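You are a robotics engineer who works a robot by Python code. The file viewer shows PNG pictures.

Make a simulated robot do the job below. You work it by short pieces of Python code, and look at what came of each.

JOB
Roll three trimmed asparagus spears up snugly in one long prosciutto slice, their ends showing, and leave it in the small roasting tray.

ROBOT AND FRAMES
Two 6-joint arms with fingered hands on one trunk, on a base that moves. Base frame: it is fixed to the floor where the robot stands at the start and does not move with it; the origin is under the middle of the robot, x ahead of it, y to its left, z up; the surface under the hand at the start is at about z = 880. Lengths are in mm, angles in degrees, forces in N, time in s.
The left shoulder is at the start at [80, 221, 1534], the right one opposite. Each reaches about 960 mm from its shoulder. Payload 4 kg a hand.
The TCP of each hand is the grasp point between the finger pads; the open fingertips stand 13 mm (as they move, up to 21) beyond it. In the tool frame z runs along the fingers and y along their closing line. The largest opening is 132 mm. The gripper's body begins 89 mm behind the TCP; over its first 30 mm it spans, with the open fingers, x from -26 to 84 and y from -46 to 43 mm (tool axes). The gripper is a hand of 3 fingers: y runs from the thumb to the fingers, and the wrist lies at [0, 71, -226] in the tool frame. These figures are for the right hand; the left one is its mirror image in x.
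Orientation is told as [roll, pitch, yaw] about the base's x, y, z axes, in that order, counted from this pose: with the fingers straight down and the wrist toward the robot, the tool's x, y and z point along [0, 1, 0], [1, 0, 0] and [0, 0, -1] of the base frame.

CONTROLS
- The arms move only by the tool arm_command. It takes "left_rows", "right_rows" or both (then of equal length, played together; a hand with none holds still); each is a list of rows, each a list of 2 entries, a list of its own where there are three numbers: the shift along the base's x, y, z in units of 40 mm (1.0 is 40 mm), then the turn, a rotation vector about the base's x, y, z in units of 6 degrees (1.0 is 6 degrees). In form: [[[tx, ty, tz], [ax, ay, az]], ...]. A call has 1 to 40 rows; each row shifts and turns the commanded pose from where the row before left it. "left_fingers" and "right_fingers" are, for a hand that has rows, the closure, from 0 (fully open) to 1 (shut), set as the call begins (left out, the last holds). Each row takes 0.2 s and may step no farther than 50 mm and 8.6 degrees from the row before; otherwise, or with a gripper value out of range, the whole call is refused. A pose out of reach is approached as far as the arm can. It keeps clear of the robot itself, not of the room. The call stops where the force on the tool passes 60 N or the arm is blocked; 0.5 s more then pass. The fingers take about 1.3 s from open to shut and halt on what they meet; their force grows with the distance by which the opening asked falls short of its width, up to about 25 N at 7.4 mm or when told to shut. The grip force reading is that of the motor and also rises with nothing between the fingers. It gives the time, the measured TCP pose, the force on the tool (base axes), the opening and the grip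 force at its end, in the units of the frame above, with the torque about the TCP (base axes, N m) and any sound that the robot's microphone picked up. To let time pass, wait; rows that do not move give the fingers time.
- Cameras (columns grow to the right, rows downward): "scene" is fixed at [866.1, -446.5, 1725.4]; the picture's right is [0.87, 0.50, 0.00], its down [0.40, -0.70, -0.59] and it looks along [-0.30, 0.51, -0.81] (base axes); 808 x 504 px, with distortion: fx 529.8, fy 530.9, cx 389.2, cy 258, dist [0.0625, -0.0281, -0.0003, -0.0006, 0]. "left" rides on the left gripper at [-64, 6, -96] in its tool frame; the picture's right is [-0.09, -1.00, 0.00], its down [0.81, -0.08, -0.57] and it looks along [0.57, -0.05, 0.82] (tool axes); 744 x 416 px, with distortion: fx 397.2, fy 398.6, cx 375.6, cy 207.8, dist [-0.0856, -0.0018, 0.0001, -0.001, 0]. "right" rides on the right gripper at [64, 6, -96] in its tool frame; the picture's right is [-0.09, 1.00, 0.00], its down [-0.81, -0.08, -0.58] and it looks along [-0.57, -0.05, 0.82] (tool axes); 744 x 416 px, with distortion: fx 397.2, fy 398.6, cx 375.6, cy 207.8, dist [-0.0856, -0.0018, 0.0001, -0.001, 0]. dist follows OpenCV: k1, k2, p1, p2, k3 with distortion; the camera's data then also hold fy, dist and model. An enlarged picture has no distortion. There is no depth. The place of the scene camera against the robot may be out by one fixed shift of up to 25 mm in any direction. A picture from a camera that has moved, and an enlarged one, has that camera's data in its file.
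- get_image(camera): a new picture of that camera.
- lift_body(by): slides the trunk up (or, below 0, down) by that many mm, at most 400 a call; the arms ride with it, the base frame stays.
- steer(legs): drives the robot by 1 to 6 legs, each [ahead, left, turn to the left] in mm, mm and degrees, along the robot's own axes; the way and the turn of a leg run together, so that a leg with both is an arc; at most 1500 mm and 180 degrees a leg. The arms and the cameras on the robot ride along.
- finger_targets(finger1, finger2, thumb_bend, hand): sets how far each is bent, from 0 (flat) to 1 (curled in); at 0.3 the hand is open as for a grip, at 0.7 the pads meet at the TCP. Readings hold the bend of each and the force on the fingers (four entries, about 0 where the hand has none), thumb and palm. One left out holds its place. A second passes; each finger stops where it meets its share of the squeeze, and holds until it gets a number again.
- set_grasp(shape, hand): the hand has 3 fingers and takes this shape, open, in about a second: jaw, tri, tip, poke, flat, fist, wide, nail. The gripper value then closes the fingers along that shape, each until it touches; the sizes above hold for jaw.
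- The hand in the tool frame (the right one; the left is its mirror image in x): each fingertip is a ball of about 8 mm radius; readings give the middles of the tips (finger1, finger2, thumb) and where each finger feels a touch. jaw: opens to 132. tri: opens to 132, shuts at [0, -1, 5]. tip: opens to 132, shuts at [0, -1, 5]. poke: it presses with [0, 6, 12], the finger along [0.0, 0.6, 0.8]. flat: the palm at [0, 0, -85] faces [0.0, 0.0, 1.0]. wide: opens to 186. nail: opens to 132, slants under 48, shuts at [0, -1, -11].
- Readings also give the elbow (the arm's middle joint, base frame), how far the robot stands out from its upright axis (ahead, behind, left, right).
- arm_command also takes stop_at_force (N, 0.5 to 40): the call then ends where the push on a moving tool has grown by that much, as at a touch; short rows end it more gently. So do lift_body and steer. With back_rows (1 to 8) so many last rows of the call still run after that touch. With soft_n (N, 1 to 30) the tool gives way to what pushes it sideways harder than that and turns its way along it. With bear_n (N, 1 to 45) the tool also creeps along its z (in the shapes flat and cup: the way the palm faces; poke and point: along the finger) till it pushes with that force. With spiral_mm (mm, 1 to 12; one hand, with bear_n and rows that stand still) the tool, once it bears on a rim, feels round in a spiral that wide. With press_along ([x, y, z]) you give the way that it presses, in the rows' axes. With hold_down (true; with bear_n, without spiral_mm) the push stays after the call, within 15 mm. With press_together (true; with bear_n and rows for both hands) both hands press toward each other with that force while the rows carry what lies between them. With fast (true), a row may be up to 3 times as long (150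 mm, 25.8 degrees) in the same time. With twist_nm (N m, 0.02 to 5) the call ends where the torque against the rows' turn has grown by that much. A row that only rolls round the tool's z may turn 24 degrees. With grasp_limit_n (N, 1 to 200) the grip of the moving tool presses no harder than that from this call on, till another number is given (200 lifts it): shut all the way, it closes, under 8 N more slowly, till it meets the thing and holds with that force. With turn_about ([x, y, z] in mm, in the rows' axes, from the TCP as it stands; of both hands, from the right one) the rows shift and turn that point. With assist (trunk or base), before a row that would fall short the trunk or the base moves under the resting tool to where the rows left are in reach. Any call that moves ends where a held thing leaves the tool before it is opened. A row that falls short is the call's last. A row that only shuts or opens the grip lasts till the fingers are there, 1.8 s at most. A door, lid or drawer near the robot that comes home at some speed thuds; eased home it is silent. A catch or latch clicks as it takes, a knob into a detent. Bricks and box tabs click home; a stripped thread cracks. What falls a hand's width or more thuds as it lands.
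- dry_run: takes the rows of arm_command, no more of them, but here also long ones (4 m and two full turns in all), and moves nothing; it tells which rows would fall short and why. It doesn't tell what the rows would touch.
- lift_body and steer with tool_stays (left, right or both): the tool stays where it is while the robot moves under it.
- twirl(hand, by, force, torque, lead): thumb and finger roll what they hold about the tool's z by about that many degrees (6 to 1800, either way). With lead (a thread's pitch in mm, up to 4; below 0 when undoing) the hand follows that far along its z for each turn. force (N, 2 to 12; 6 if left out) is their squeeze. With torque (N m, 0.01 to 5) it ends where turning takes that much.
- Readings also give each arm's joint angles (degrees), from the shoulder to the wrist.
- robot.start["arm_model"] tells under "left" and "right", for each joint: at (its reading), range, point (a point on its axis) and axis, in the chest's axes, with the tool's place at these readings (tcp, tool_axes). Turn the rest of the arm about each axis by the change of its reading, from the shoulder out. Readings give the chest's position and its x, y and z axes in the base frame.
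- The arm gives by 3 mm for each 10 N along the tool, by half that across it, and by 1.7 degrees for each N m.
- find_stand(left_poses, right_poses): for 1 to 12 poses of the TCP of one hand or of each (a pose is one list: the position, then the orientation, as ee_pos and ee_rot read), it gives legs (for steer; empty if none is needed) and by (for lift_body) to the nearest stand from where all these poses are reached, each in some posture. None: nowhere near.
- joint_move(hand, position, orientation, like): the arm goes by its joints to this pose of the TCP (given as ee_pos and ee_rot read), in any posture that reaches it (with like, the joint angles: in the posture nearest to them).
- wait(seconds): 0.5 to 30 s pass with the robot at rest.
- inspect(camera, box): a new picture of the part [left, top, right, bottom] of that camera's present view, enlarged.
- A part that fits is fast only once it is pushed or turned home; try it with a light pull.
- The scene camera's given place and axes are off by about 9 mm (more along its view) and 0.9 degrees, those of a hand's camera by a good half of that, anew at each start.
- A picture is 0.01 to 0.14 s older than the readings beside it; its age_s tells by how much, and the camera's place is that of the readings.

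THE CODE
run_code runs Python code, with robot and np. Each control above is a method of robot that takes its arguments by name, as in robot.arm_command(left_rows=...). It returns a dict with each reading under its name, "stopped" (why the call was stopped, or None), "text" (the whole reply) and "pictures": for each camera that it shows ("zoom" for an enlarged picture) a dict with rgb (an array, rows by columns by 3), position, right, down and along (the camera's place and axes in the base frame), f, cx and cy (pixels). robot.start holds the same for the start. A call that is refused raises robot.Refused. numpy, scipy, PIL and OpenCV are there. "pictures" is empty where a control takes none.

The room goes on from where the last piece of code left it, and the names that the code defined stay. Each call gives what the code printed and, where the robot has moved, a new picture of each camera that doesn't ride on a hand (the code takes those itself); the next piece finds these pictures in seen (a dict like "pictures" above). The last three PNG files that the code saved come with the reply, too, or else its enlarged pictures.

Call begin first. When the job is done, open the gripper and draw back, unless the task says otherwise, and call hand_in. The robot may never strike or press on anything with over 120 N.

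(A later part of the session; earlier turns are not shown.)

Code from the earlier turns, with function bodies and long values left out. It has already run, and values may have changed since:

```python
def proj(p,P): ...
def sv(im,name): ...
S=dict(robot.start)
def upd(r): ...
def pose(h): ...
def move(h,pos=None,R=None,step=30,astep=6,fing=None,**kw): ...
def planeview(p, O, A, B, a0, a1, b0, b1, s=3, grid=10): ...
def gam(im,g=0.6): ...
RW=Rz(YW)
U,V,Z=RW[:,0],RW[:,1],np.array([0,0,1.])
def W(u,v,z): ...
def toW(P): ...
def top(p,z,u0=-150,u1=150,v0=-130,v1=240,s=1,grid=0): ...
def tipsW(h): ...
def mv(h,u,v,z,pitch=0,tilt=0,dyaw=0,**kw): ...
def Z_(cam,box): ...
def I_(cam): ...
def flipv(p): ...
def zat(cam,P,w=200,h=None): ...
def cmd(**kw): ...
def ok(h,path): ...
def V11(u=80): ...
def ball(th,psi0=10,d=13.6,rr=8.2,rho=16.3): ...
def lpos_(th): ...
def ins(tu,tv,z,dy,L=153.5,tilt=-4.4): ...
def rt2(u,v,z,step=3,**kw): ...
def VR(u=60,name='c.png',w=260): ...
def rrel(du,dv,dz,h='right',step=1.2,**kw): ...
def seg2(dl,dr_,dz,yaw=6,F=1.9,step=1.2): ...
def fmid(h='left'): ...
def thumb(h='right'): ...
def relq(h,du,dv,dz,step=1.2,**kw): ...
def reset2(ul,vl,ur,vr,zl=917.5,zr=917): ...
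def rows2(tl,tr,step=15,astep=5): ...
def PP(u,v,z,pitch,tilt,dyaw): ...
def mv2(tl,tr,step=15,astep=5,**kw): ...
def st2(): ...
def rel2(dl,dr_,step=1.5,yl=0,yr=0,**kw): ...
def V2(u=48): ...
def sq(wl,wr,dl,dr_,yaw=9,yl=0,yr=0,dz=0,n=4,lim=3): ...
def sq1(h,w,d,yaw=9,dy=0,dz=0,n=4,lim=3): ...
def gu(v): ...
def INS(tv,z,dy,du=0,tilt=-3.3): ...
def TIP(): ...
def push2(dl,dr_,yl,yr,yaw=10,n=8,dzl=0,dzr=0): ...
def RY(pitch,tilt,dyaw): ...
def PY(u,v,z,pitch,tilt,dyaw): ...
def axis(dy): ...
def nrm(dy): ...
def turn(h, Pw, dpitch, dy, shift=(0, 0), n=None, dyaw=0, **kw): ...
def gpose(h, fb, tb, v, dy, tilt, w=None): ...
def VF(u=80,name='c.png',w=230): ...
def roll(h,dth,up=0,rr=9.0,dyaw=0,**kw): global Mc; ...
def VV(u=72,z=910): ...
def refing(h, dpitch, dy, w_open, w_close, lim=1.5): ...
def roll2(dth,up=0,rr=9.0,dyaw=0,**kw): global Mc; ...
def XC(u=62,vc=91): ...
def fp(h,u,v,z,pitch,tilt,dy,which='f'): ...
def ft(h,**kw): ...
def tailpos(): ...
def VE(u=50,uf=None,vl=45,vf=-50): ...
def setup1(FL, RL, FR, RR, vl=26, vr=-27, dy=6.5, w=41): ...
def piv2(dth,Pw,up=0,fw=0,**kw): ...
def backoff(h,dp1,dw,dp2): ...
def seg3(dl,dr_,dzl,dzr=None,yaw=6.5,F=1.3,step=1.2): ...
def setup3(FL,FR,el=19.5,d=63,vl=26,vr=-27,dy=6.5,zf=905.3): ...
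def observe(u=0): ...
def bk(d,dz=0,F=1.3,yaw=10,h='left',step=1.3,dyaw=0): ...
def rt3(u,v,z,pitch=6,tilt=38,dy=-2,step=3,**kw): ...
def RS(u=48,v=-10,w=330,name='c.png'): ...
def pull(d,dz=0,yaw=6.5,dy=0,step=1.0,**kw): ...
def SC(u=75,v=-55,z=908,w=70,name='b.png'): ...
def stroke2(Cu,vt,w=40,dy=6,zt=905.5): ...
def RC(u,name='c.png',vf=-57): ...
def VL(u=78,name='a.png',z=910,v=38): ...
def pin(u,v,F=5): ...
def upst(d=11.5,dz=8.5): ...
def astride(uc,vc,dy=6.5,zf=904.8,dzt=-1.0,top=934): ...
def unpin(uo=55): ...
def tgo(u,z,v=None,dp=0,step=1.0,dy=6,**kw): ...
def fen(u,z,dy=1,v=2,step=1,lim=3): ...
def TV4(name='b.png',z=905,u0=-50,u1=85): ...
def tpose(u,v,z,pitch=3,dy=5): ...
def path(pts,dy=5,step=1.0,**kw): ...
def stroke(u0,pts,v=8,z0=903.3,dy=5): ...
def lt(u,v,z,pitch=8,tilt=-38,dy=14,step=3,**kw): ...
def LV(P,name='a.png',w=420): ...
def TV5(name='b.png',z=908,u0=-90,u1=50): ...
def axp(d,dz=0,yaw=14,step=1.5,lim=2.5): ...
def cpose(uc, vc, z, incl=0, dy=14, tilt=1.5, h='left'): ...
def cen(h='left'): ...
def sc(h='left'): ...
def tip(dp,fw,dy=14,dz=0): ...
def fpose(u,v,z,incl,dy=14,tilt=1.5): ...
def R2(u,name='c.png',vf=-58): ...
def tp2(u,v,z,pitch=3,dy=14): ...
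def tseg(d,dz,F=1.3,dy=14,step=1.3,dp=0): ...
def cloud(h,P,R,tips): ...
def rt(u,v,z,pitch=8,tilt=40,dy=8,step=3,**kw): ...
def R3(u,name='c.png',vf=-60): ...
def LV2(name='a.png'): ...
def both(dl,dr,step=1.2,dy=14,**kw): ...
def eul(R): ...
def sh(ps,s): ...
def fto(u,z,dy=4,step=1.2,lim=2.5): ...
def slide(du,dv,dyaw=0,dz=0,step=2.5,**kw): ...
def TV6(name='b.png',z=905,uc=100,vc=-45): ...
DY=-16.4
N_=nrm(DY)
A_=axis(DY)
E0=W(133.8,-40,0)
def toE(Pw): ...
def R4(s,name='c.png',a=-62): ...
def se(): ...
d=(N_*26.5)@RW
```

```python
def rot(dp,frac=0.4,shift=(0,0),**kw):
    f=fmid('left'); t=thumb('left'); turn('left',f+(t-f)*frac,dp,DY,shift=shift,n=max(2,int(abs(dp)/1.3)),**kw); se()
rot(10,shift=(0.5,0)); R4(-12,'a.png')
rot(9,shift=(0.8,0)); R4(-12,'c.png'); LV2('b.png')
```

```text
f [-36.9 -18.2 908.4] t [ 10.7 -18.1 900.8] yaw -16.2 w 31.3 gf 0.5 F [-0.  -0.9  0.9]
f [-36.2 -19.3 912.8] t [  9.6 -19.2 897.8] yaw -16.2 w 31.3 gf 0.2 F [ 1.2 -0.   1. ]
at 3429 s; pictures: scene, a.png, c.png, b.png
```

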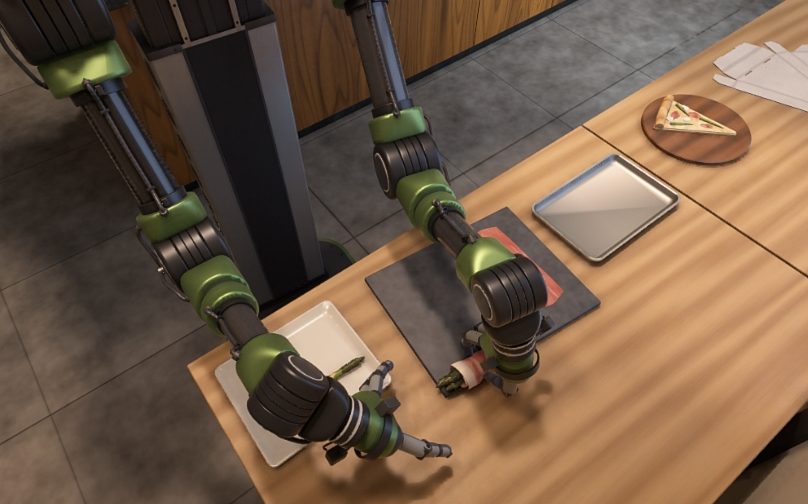

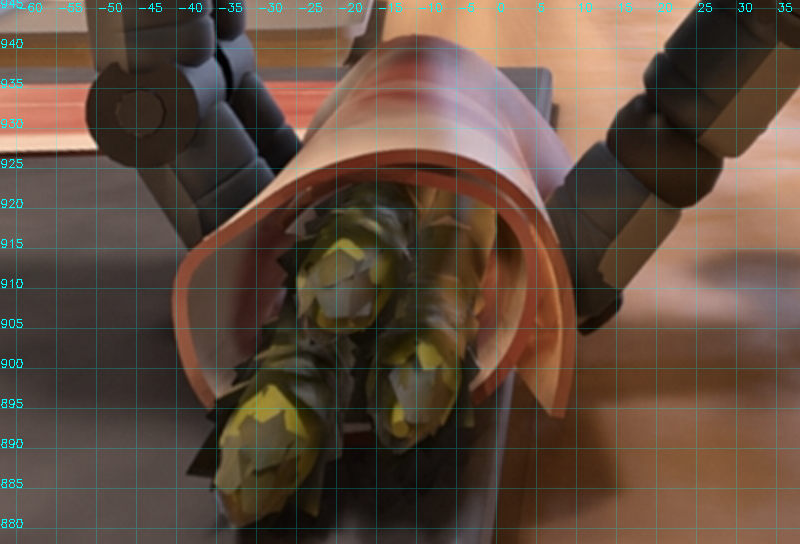

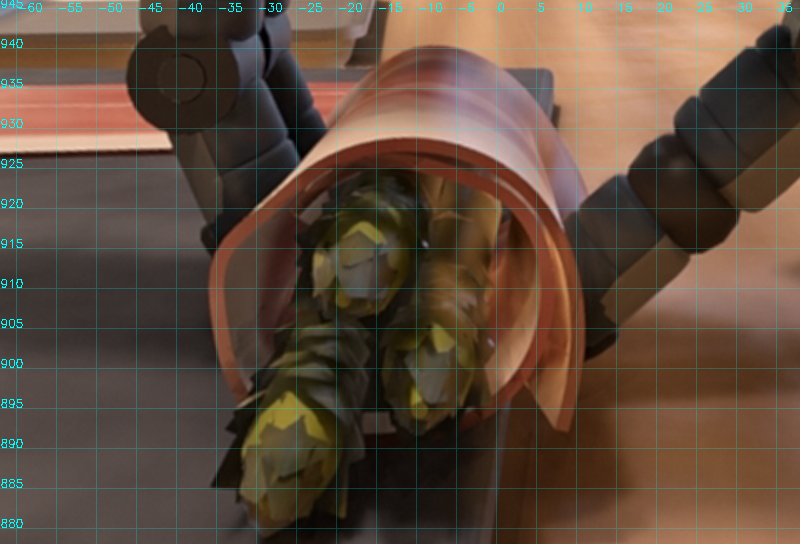

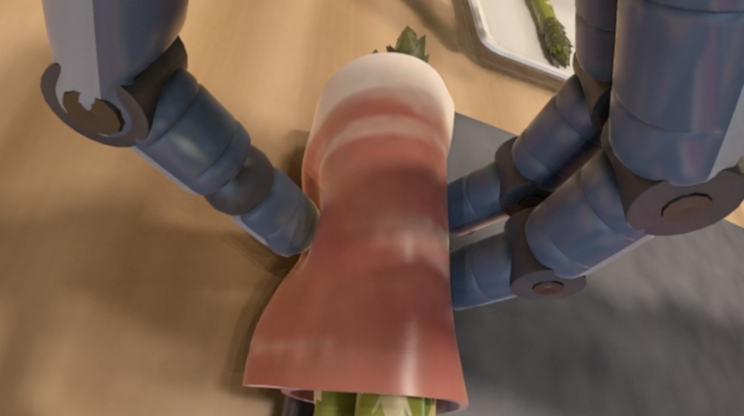

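```python
rot(-3,frac=0.9,shift=(-3,0.3))
sq1('left',43,0,yaw=DY,n=6,lim=3); se(); R4(-12,'a.png')
def toS(sf,zf,st_,zt,step=1.5):
    # hand so that the finger-thumb line passes through (sf,zf) and (st_,zt), centred between them
    c=toW(E0+N_*(sf+st_)/2+A_*(-18.5)); inc=np.degrees(np.arctan2(zt-zf,st_-sf))
    move('left',*cpose(c[0],c[1],(zf+zt)/2,inc,dy=DY),step=step,astep=2,stop_at_force=3); se()
toS(-45,904.3,13.5,914.5)
R4(-12,'c.png'); TV6('b.png',uc=110)
```

```text
f [-37.6 -19.1 910. ] t [ 11.3 -19.3 898.1] yaw -16.6 w 32.0 gf 0.7 F [ 2.8 -2.9  2.2]
f [-44.9 -19.8 913.2] t [ 13.5 -19.5 896.3] yaw -16.1 w 43.3 gf 0.1 F [-0.4  0.3 -0.1]
f [-44.  -19.  902.9] t [ 15.8 -18.8 913.6] yaw -16.1 w 43.0 gf 0.0 F [-0.1 -1.4 -0.7]
at 3435 s; pictures: scene, a.png, c.png, b.png
```

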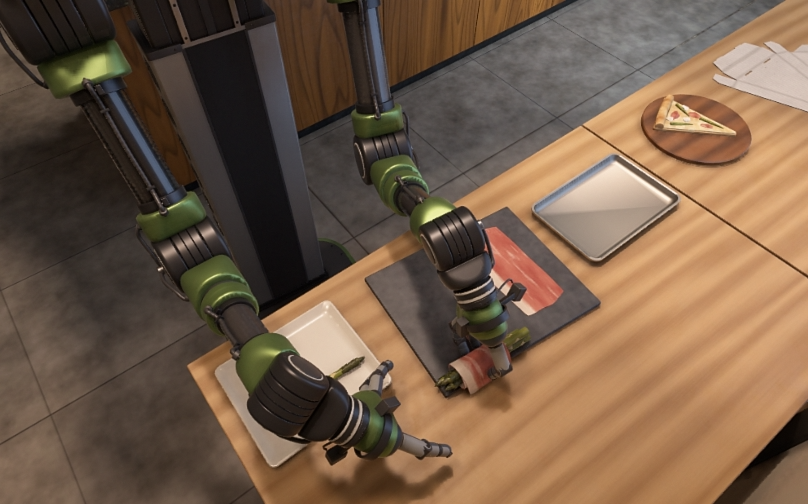

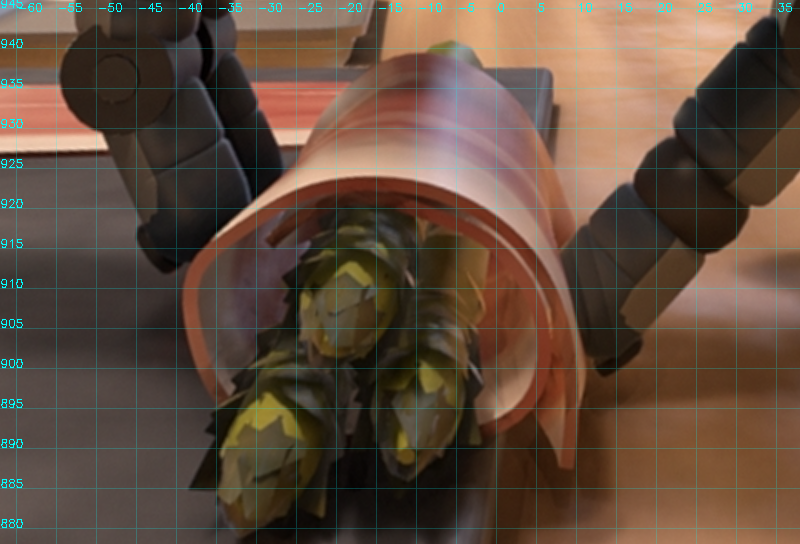

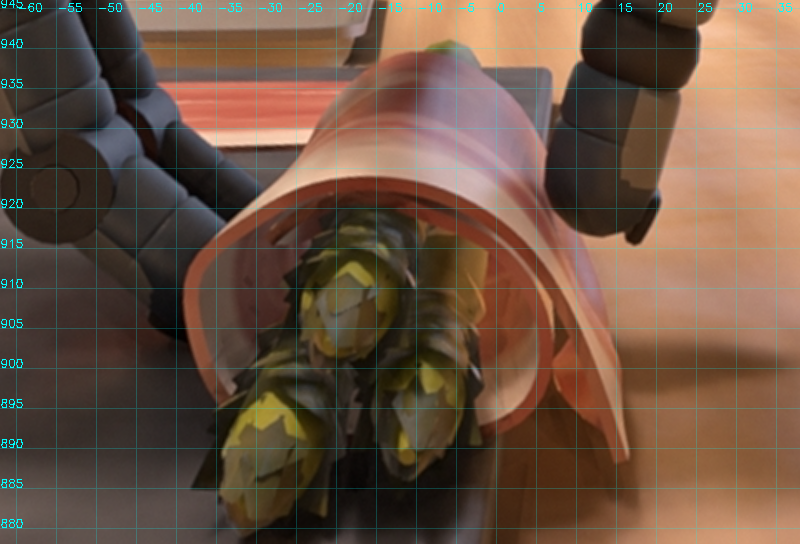

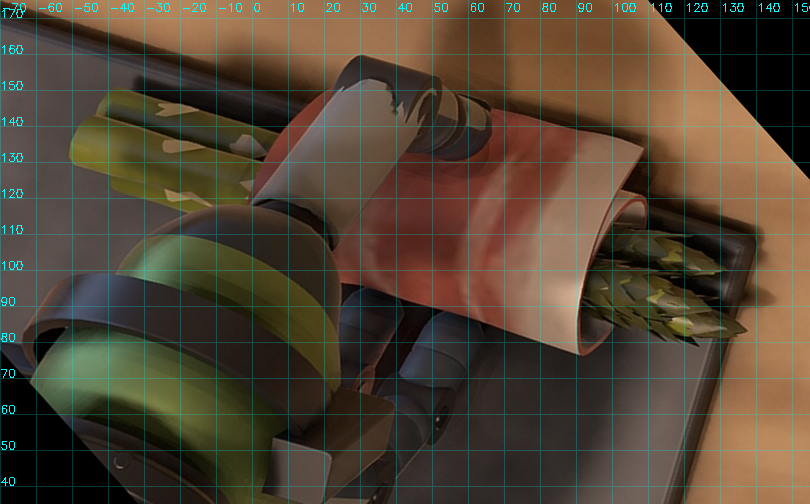

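```python
sq1('left',31,-2.2,yaw=DY,dz=0.8,n=7,lim=3); se(); R4(-12,'a.png')
rot(12,frac=0.3,shift=(0.5,0)); R4(-12,'b.png')
rot(12,frac=0.4,shift=(0.5,0)); R4(-12,'c.png')
```

```text
f [-40.8 -20.1 904.5] t [  5.  -19.8 912.2] yaw -16.0 w 30.1 gf 0.4 F [ 0.8 -0.7  1.8]
f [-39.3 -20.2 910.6] t [  7.3 -19.3 909.4] yaw -15.3 w 28.9 gf 0.8 F [ 2.3 -0.8  4.8]
f [-39.6 -20.4 911.8] t [  6.5 -19.6 901.4] yaw -15.3 w 29.4 gf 0.4 F [ 2.2 -1.9  2.9]
at 3442 s; pictures: scene, a.png, b.png, c.png
```

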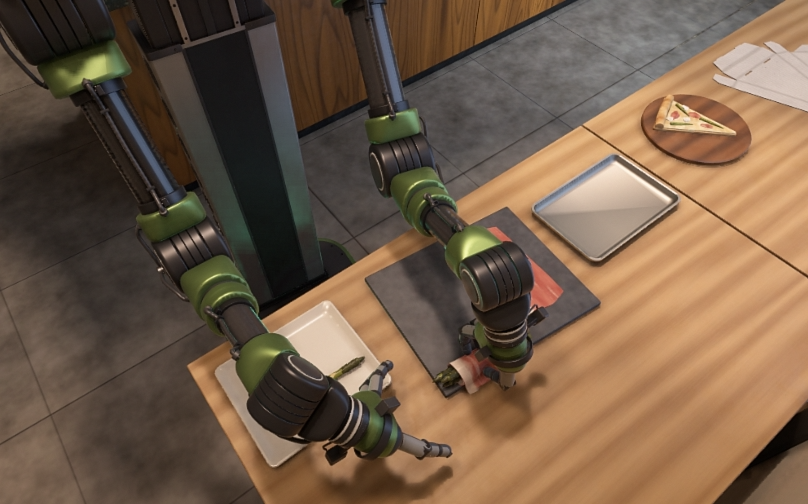

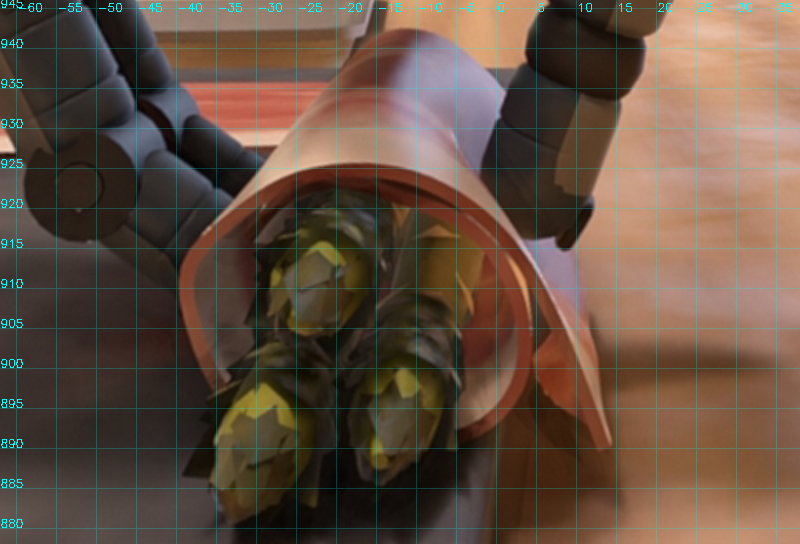

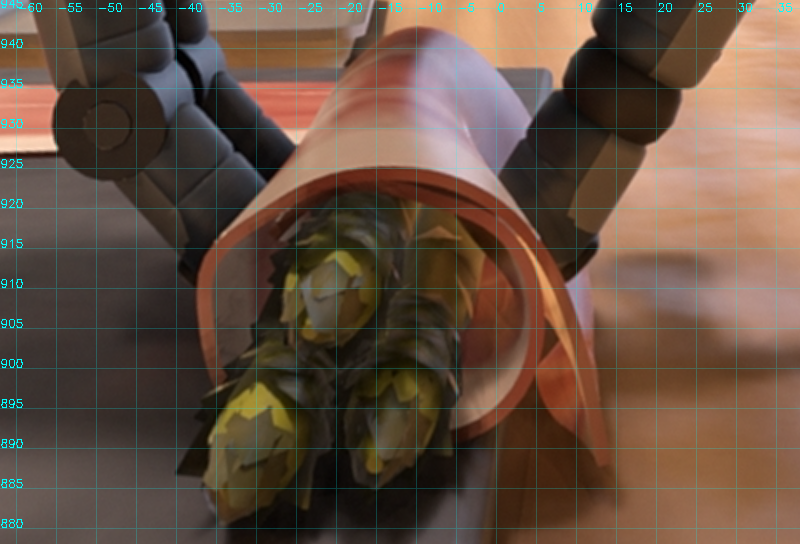

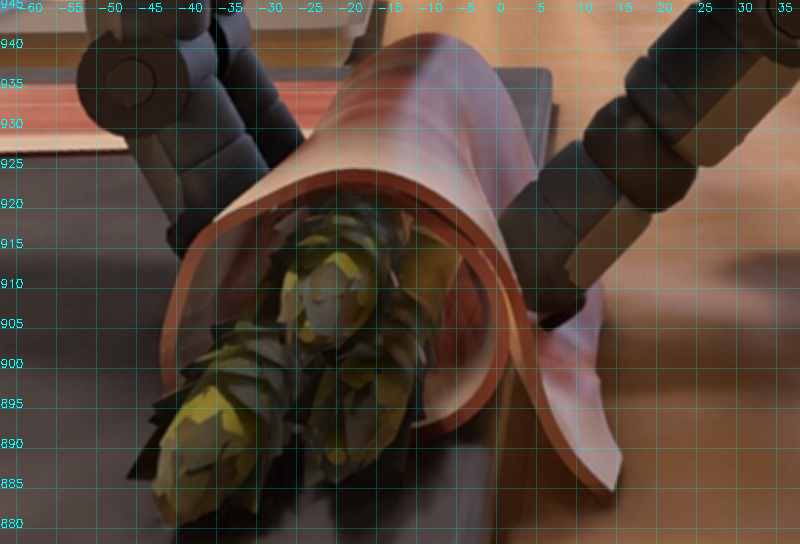

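```python
sq1('left',50,0,yaw=DY,dz=2,n=7,lim=3); se(); R4(-15,'a.png')
toS(-56,925,14,925,step=3)
relq('left',0,0,22,5)
R4(-15,'c.png'); TV6('b.png',uc=110)
```

```text
f [-50.8 -18.2 914.2] t [ 15.  -17.9 897.5] yaw -16.1 w 50.7 gf 0.0 F [-1.2  0.9 -0.2]
f [-53.3 -20.8 926.7] t [ 14.6 -20.1 926.9] yaw -15.7 w 50.7 gf 0.0 F [-0.3 -0.5 -0.1]
at 3449 s; pictures: scene, a.png, c.png, b.png
```

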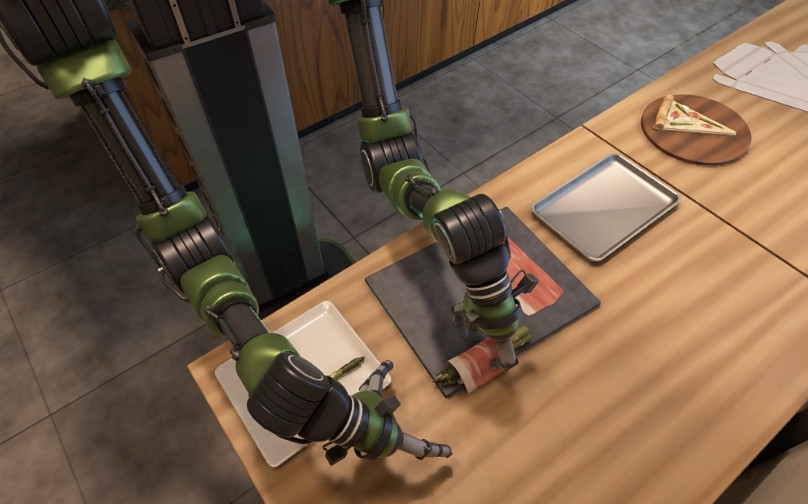

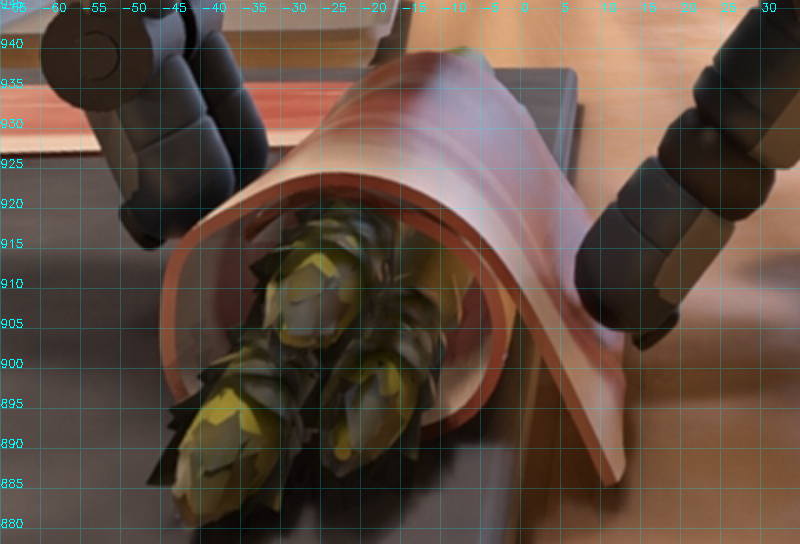

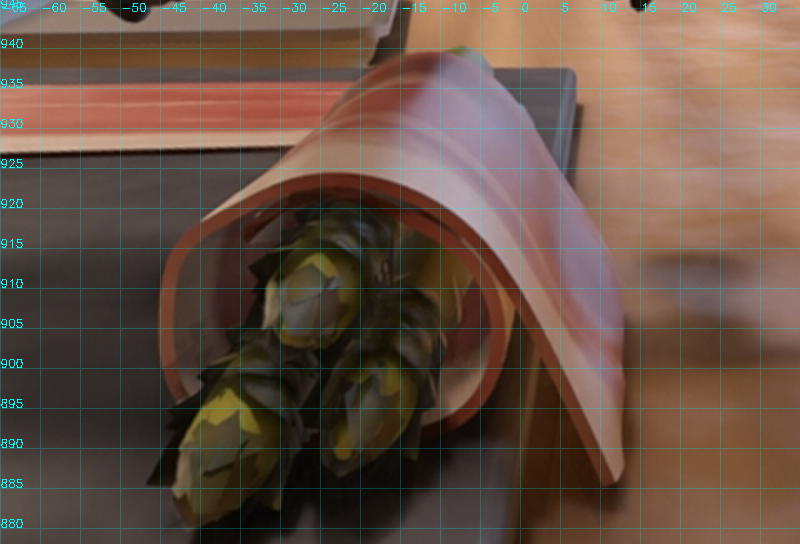

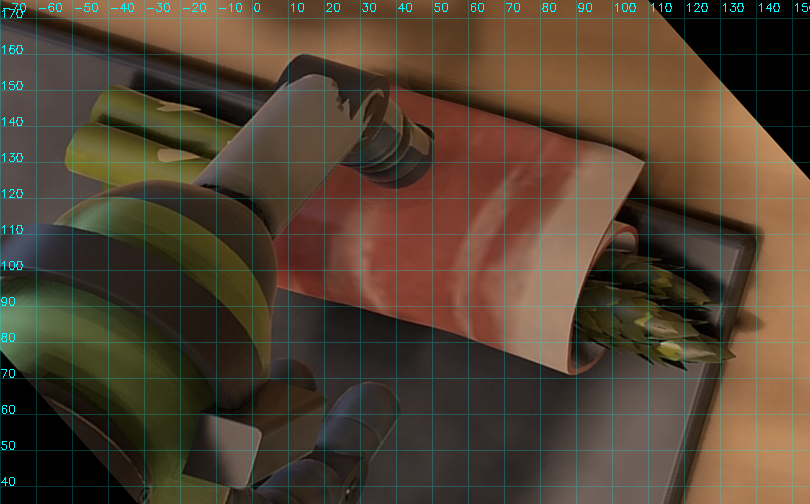

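```python
def toA(s,a,z,inc=0,dy=DY,step=2.5,lim=3):
    c=toW(E0+N_*s+A_*a); move('left',*cpose(c[0],c[1],z,inc,dy=dy),step=step,astep=2,stop_at_force=lim); se()
toA(-22.5,-11,935,1.5,step=4); toA(-22.5,-11,917,1.5,step=2)
R4(-18,'a.png')
sq1('left',32,0,yaw=DY,n=7,lim=4); se(); R4(-18,'b.png')
sq1('left',8,0,yaw=DY,n=9,lim=9); se(); R4(-18,'c.png')
```

```text
f [-57.8 -11.6 934.3] t [ 10.1 -11.5 935.7] yaw -16.3 w 50.7 gf 0.0 F [ 0.1 -0.4  0.3]
f [-55.7  -9.2 915.4] t [ 12.2  -8.5 917. ] yaw -15.8 w 50.7 gf 0.1 F [-0.5  0.2 -0.1]
f [-46.6  -9.  915.2] t [  2.7  -8.6 917.4] yaw -15.9 w 33.4 gf 0.0 F [ 0.3  0.2 -0.6]
f [-40.1  -8.8 915.7] t [ -5.1  -8.8 917.2] yaw -16.3 w 18.8 gf 8.6 F [-0.7 -0.7  1.9]
at 3457 s; pictures: scene, a.png, b.png, c.png
```

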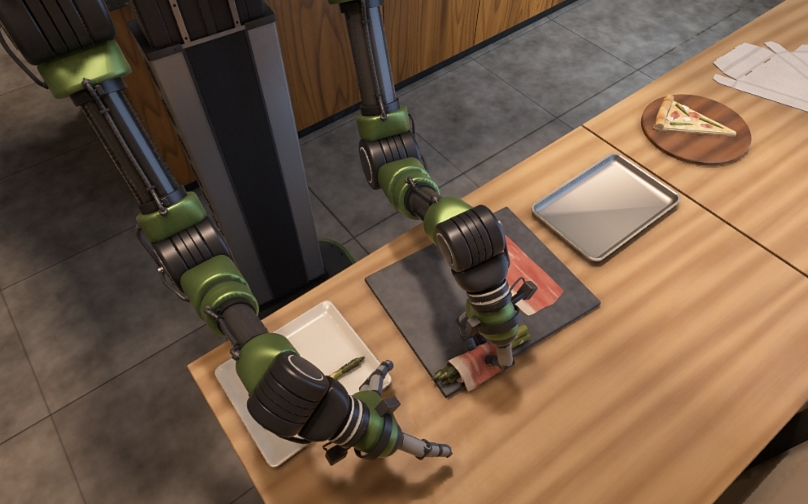

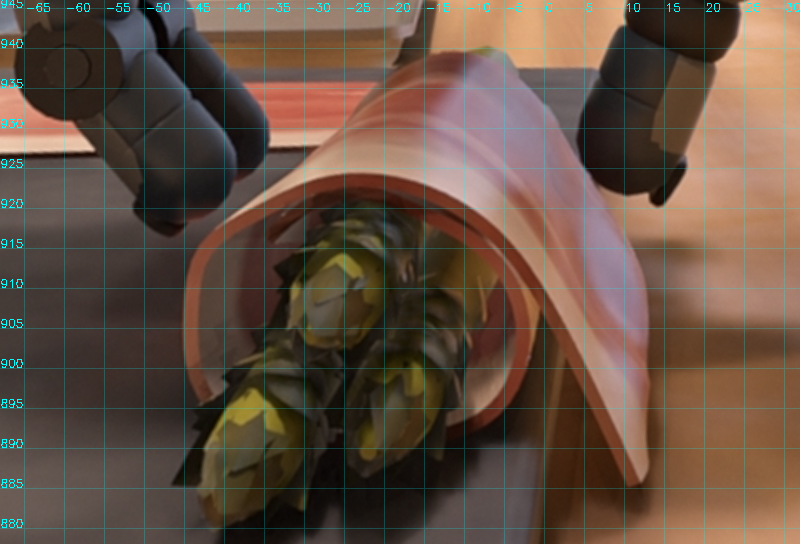

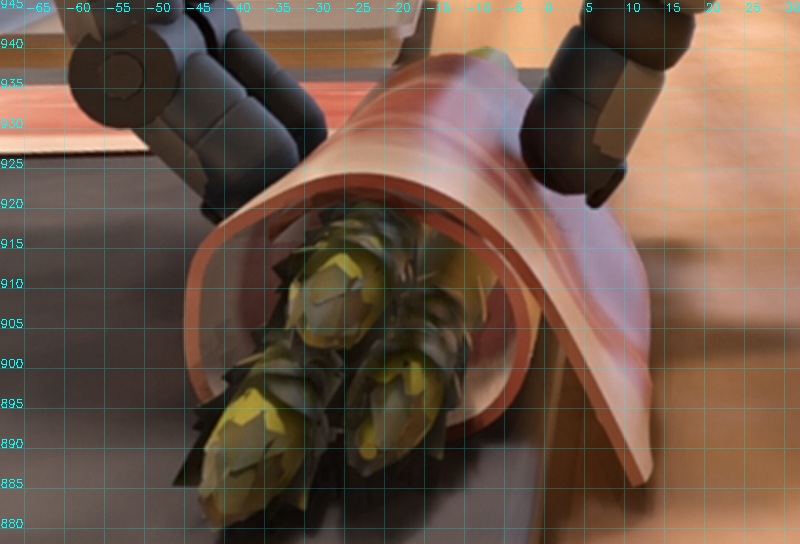

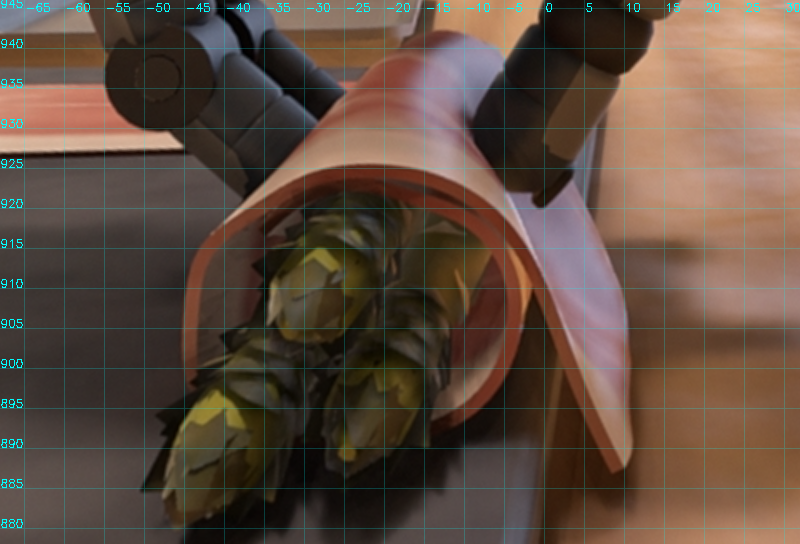

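```python
def R5(s,z=912,name='c.png',a=-62):
    O=E0+A_*a; pr=zat('right',O+N_*s+Z*z,340); sv(planeview(pr,O,N_,Z,s-50,s+50,z-38,z+34,s=7.5,grid=5),name)
relq('left',0,0,7,1.0); se(); R5(-18,915,'a.png')
relq('left',0,0,8,1.0); se(); R5(-18,918,'b.png')
upd(robot.wait(seconds=4)); se(); R5(-18,918,'c.png')
```

```text
f [-40.5 -10.  922.6] t [ -5.5  -9.9 924.1] yaw -16.3 w 18.9 gf 8.8 F [-0.6 -0.5 -1.3]
f [-41.  -10.2 930.9] t [ -6.  -10.2 932.4] yaw -16.3 w 18.9 gf 8.7 F [-0.2 -0.  -1.1]
f [-41.3 -10.6 931.4] t [ -6.3 -10.6 932.9] yaw -16.3 w 18.9 gf 8.9 F [ 0.3  0.2 -1.1]
at 3465 s; pictures: scene, a.png, b.png, c.png
```

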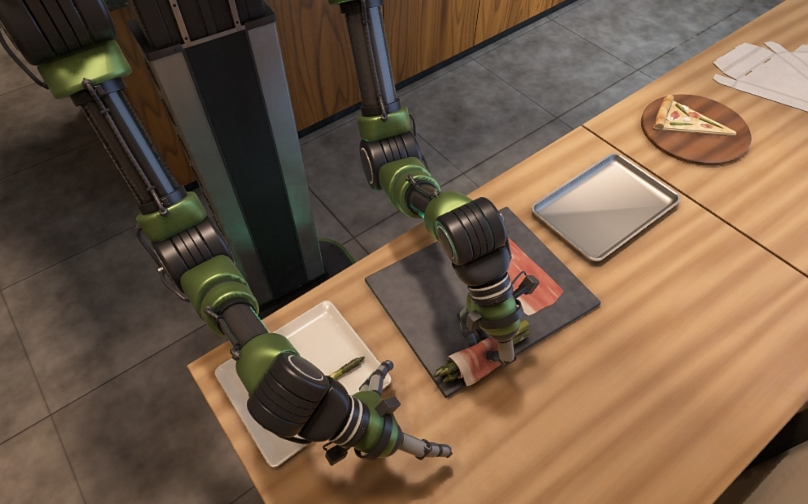

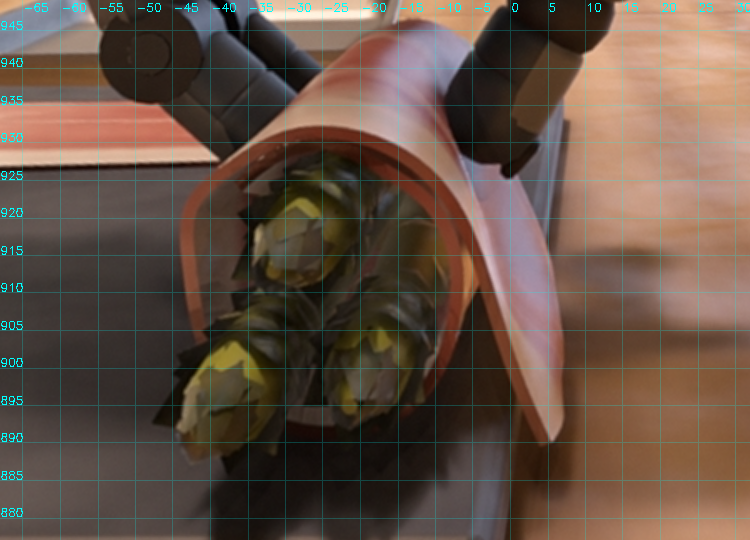

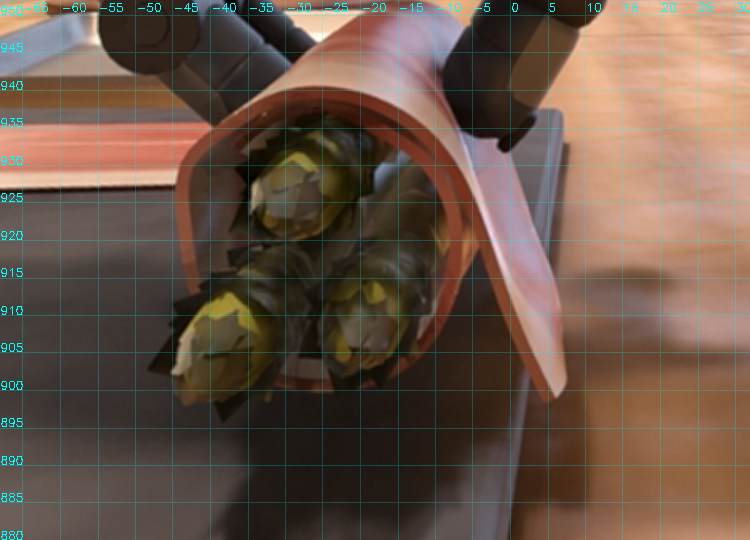

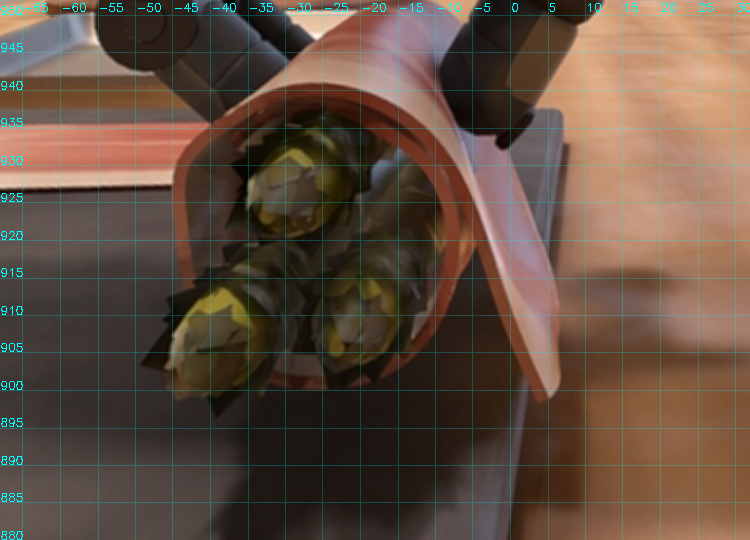

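```python
relq('left',-10,-2,12,2)
mv('right',70,-215,985,-3,41,-14)
mv('right',-45,-165,985,-3,41,-10)
slide(-45,6,3,dz=12,step=4)
c=cen()[0]; slide(-28-c[0],-22-c[1],3.5,dz=968-c[2],step=5)
st2(); LV2('a.png'); sv(gam(flipv(I_('right')),0.8),'c.png')
```

```text
c [ 53.3 -40.4 956. ] incl 2.8 yaw -13.3 d 35.0 z [955.2 955.  956.8] F [ 0.2  0.2 -1.2] ff [0.0, 0.0, 0.1]
w 18.9 8.8
c [-28.7 -19.5 967.7] incl 2.9 yaw -9.6 d 35.0 z [966.9 966.6 968.5] F [ 0.6 -0.5 -1.5] ff [0.0, 0.0, 0.1]
w 18.9 8.6
left f [-43.5, -4.4, 966.9] [-48.4, -28.7, 966.6] t [-11.5, -22.4, 968.5] w 18.9 F [ 0.6 -0.5 -1.5] ff [0.0, 0.0, 0.1]
right f [-119.1, -160.0, 978.4] [-116.1, -142.8, 993.8] t [28.9, -171.0, 977.9] w 131.8 F [-0.5 -0.   0. ] ff [0.1, 0.0, 0.0]
at 3476 s; pictures: scene, a.png, c.png
```

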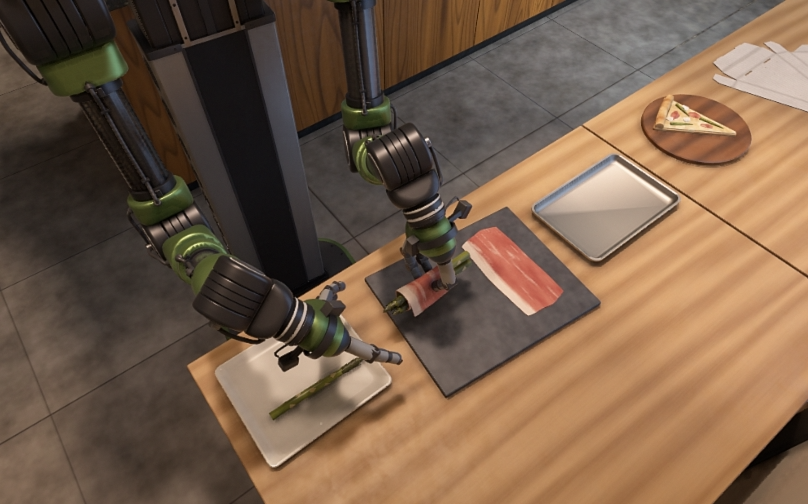

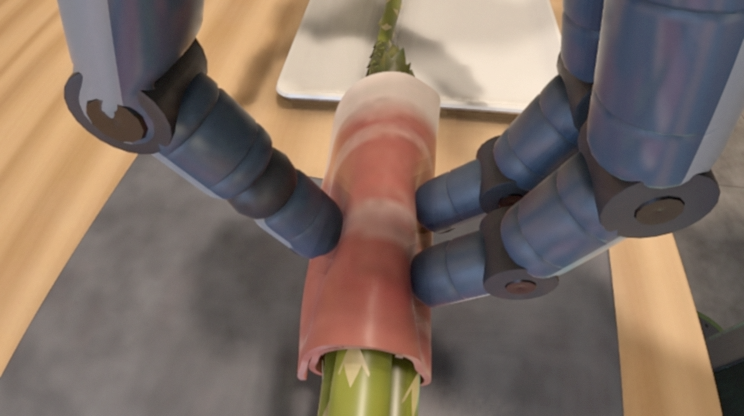

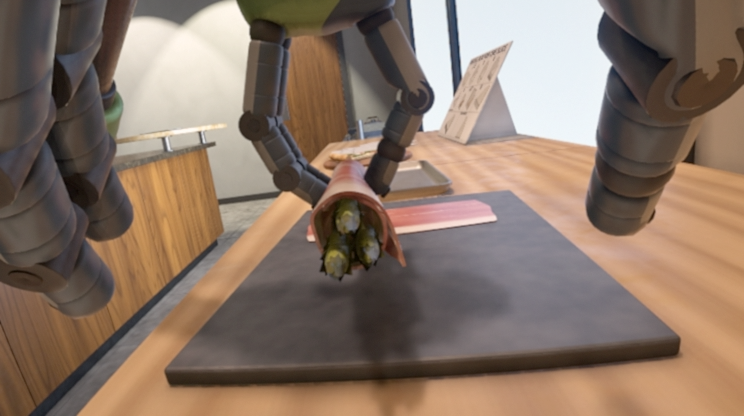

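```python
r=upd(robot.steer(legs=[[0,180,0]],stop_at_force=8)); print(r.get('stopped')); sc(); print(S['left_width'],S['left_finger_force'])
sv(gam(flipv(I_('right')),0.8),'a.png')
if not r.get('stopped') and S['left_width']>16:
    r=upd(robot.steer(legs=[[0,235,0]],stop_at_force=8)); print(r.get('stopped')); sc(); print(S['left_width'],S['left_finger_force'])
    sv(gam(flipv(I_('right')),0.8),'c.png'); LV2('b.png')
st2()
```

```text
None
c [ 20.4 154.  967.9] incl 2.9 yaw -9.7 d 35.0 z [967.1 966.8 968.7] F [ 1.3  0.2 -1. ] ff [0.0, 0.0, 0.0]
18.9 9.0
None
c [ 85.6 375.2 969.1] incl 2.9 yaw -9.6 d 35.0 z [968.4 968.  969.9] F [-0.2 -0.1 -0.6] ff [0.0, 0.0, 0.1]
18.9 8.6
left f [70.8, 390.3, 968.4] [65.9, 366.0, 968.0] t [102.8, 372.3, 969.9] w 18.9 F [-0.2 -0.1 -0.6] ff [0.0, 0.0, 0.1]
right f [-8.0, 235.2, 979.8] [-5.0, 252.4, 995.2] t [140.0, 224.1, 979.3] w 131.8 F [ 0.7 -0.4  0.1] ff [0.0, 0.0, 0.0]
at 3491 s; pictures: scene, a.png, c.png, b.png
```

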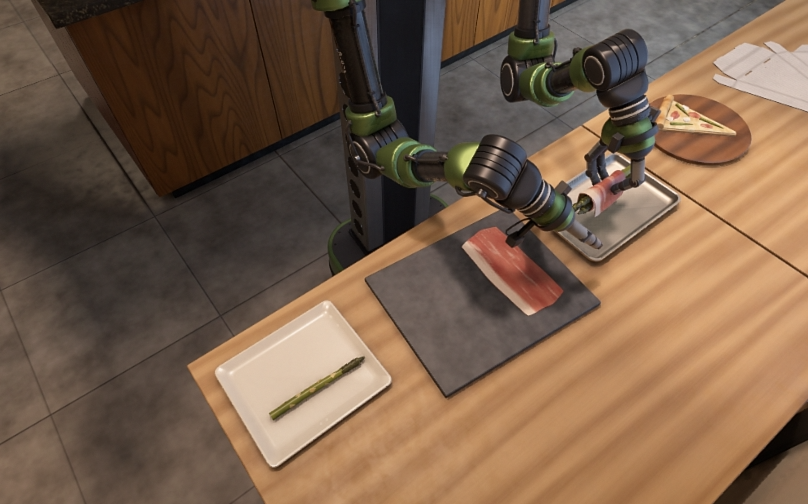

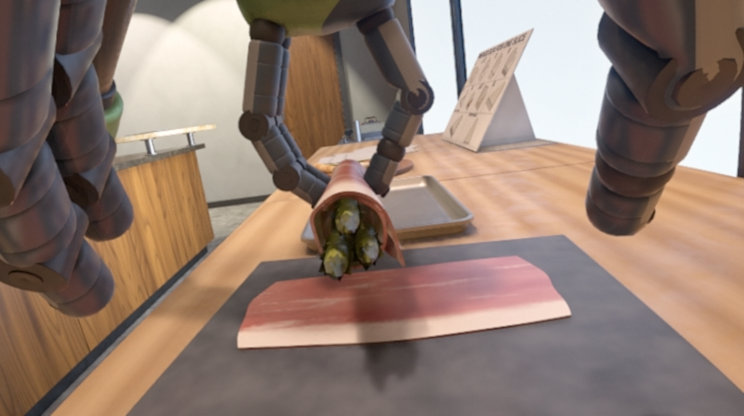

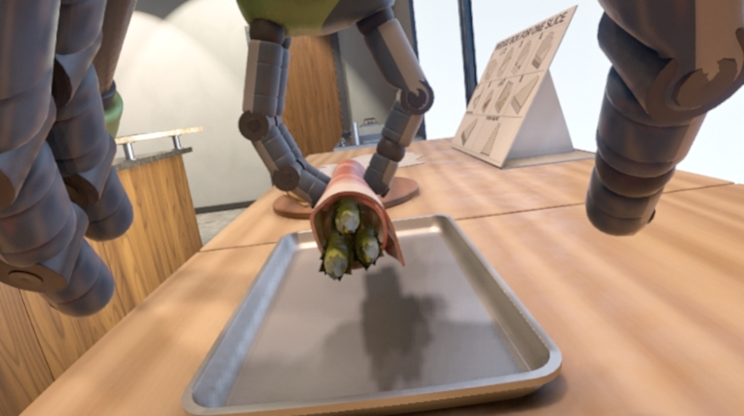

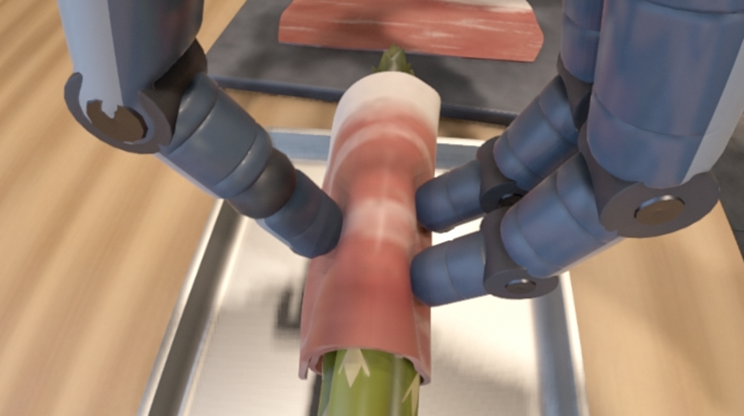

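```python
sv(top(I_('right'),905,-40,230,240,580,s=2.3,grid=20),'a.png')
sv(top(I_('left'),905,-40,230,240,580,s=2.3,grid=20),'b.png')
print(ok('left',[cpose(70,403,950,-25,dy=-10),cpose(70,403,918,-25,dy=-10),cpose(110,396,906,-25,dy=-10),cpose(110,396,906,0,dy=-10)]))
```

```text
(10, 'every row is in reach')
at 3491 s; pictures: scene, a.png, b.png
```

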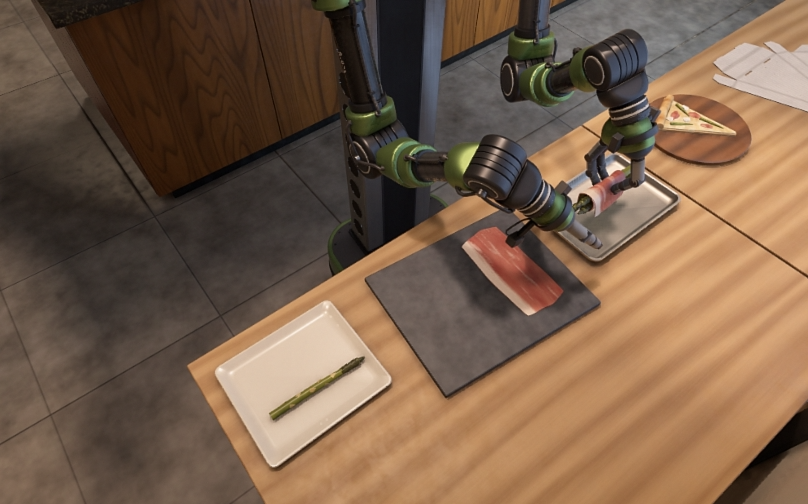

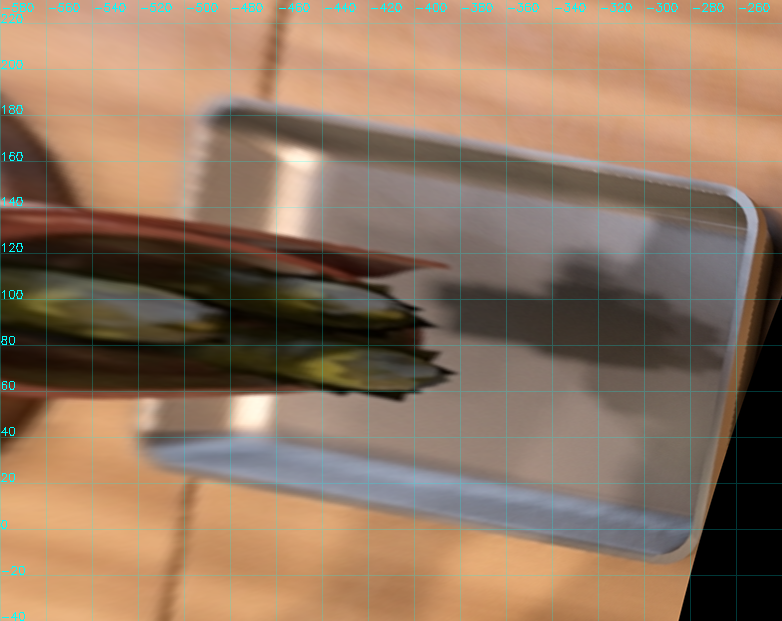

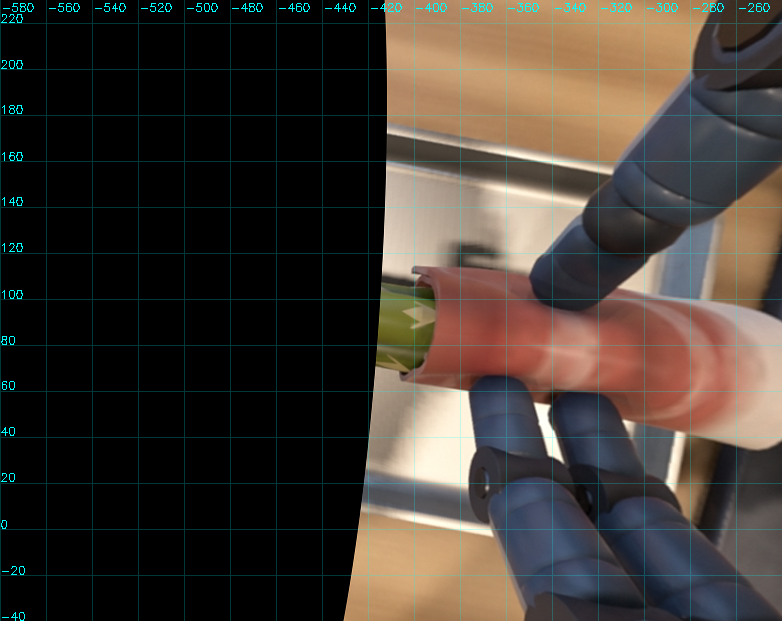

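```python
DY=-10.3; N_=nrm(DY); A_=axis(DY); E0=W(91,405,0)
c=toW(E0+N_*(-36)); c0=cen()[0]; slide(c[0]-c0[0],c[1]-c0[1],-0.6,dz=950-c0[2],step=3)
o=toW(E0+N_*(-18)+A_*(-165)); mv('right',o[0],o[1],940,-3,41,-10,step=12,stop_at_force=4)
R5(-25,930,'a.png',a=-56)
turn('left',cen()[0],25,DY); se()
R5(-25,930,'c.png',a=-56)
```

```text
c [ 55.7 411.1 950.1] incl 3.0 yaw -10.1 d 35.0 z [949.3 949.  951. ] F [-0.5  0.5 -1.8] ff [0.0, 0.0, 0.1]
w 18.9 8.9
f [-53.5   1.6 954.3] t [-21.2   1.5 941.5] yaw -10.5 w 18.9 gf 9.2 F [ 0.3 -0.3 -1.3]
at 3501 s; pictures: scene, a.png, c.png
```

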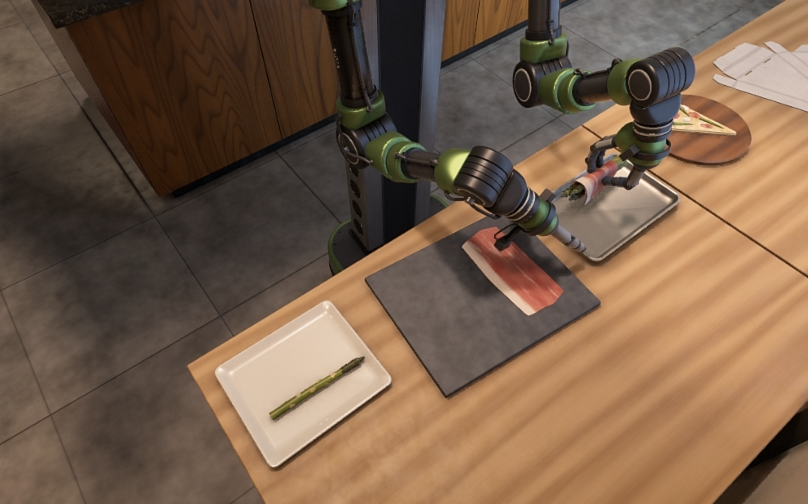

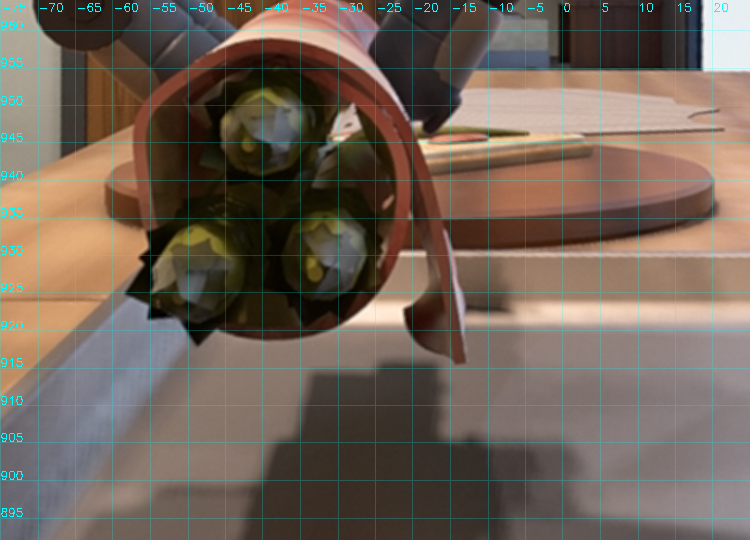

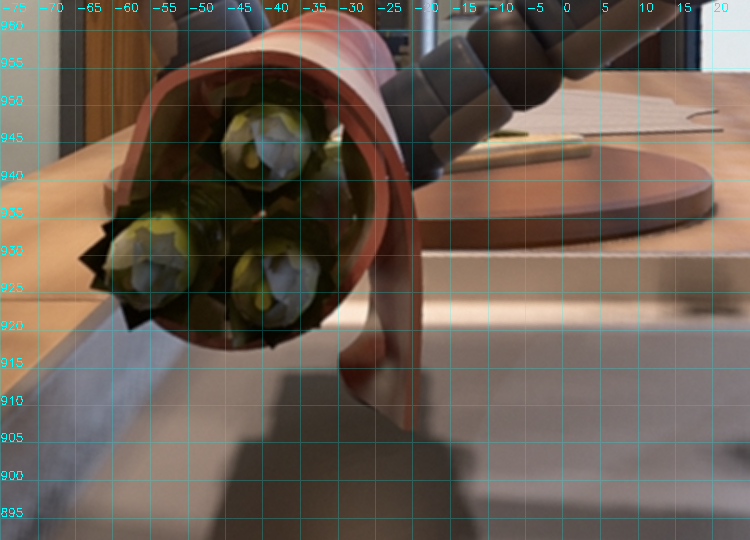

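```python
def R6(s,name='c.png',a=-56,z=906): R5(s,z,name,a)
path([(0,-14)],dy=DY,step=2,stop_at_force=3); R6(-28,'a.png')
path([(12,-8)],dy=DY,step=1.5,stop_at_force=3); R6(-22,'b.png')
path([(12,-6)],dy=DY,step=1.5,stop_at_force=3); R6(-14,'c.png'); se()
```

```text
left thumb [ 69.5 409.2 929.6] fing [ 37.9 415.1 942.6] w 18.9 gf 9.3 F [-0.1 -0.4 -0.6] ff [0.0, 0.1, 0.0]
left thumb [ 82.  408.2 921.3] fing [ 50.4 414.2 934.3] w 18.9 gf 9.0 F [-0.9  0.5 -1.6] ff [0.0, 0.1, 0.0]
left thumb [ 92.  406.  914.9] fing [ 60.5 411.9 927.9] w 18.9 gf 8.8 F [1.1 0.1 0.1] ff [0.1, 0.0, 0.0]
f [-31.3   1.3 927.9] t [  0.9   1.2 914.9] yaw -10.5 w 18.9 gf 8.8 F [1.1 0.1 0.1]
at 3508 s; pictures: scene, a.png, b.png, c.png
```

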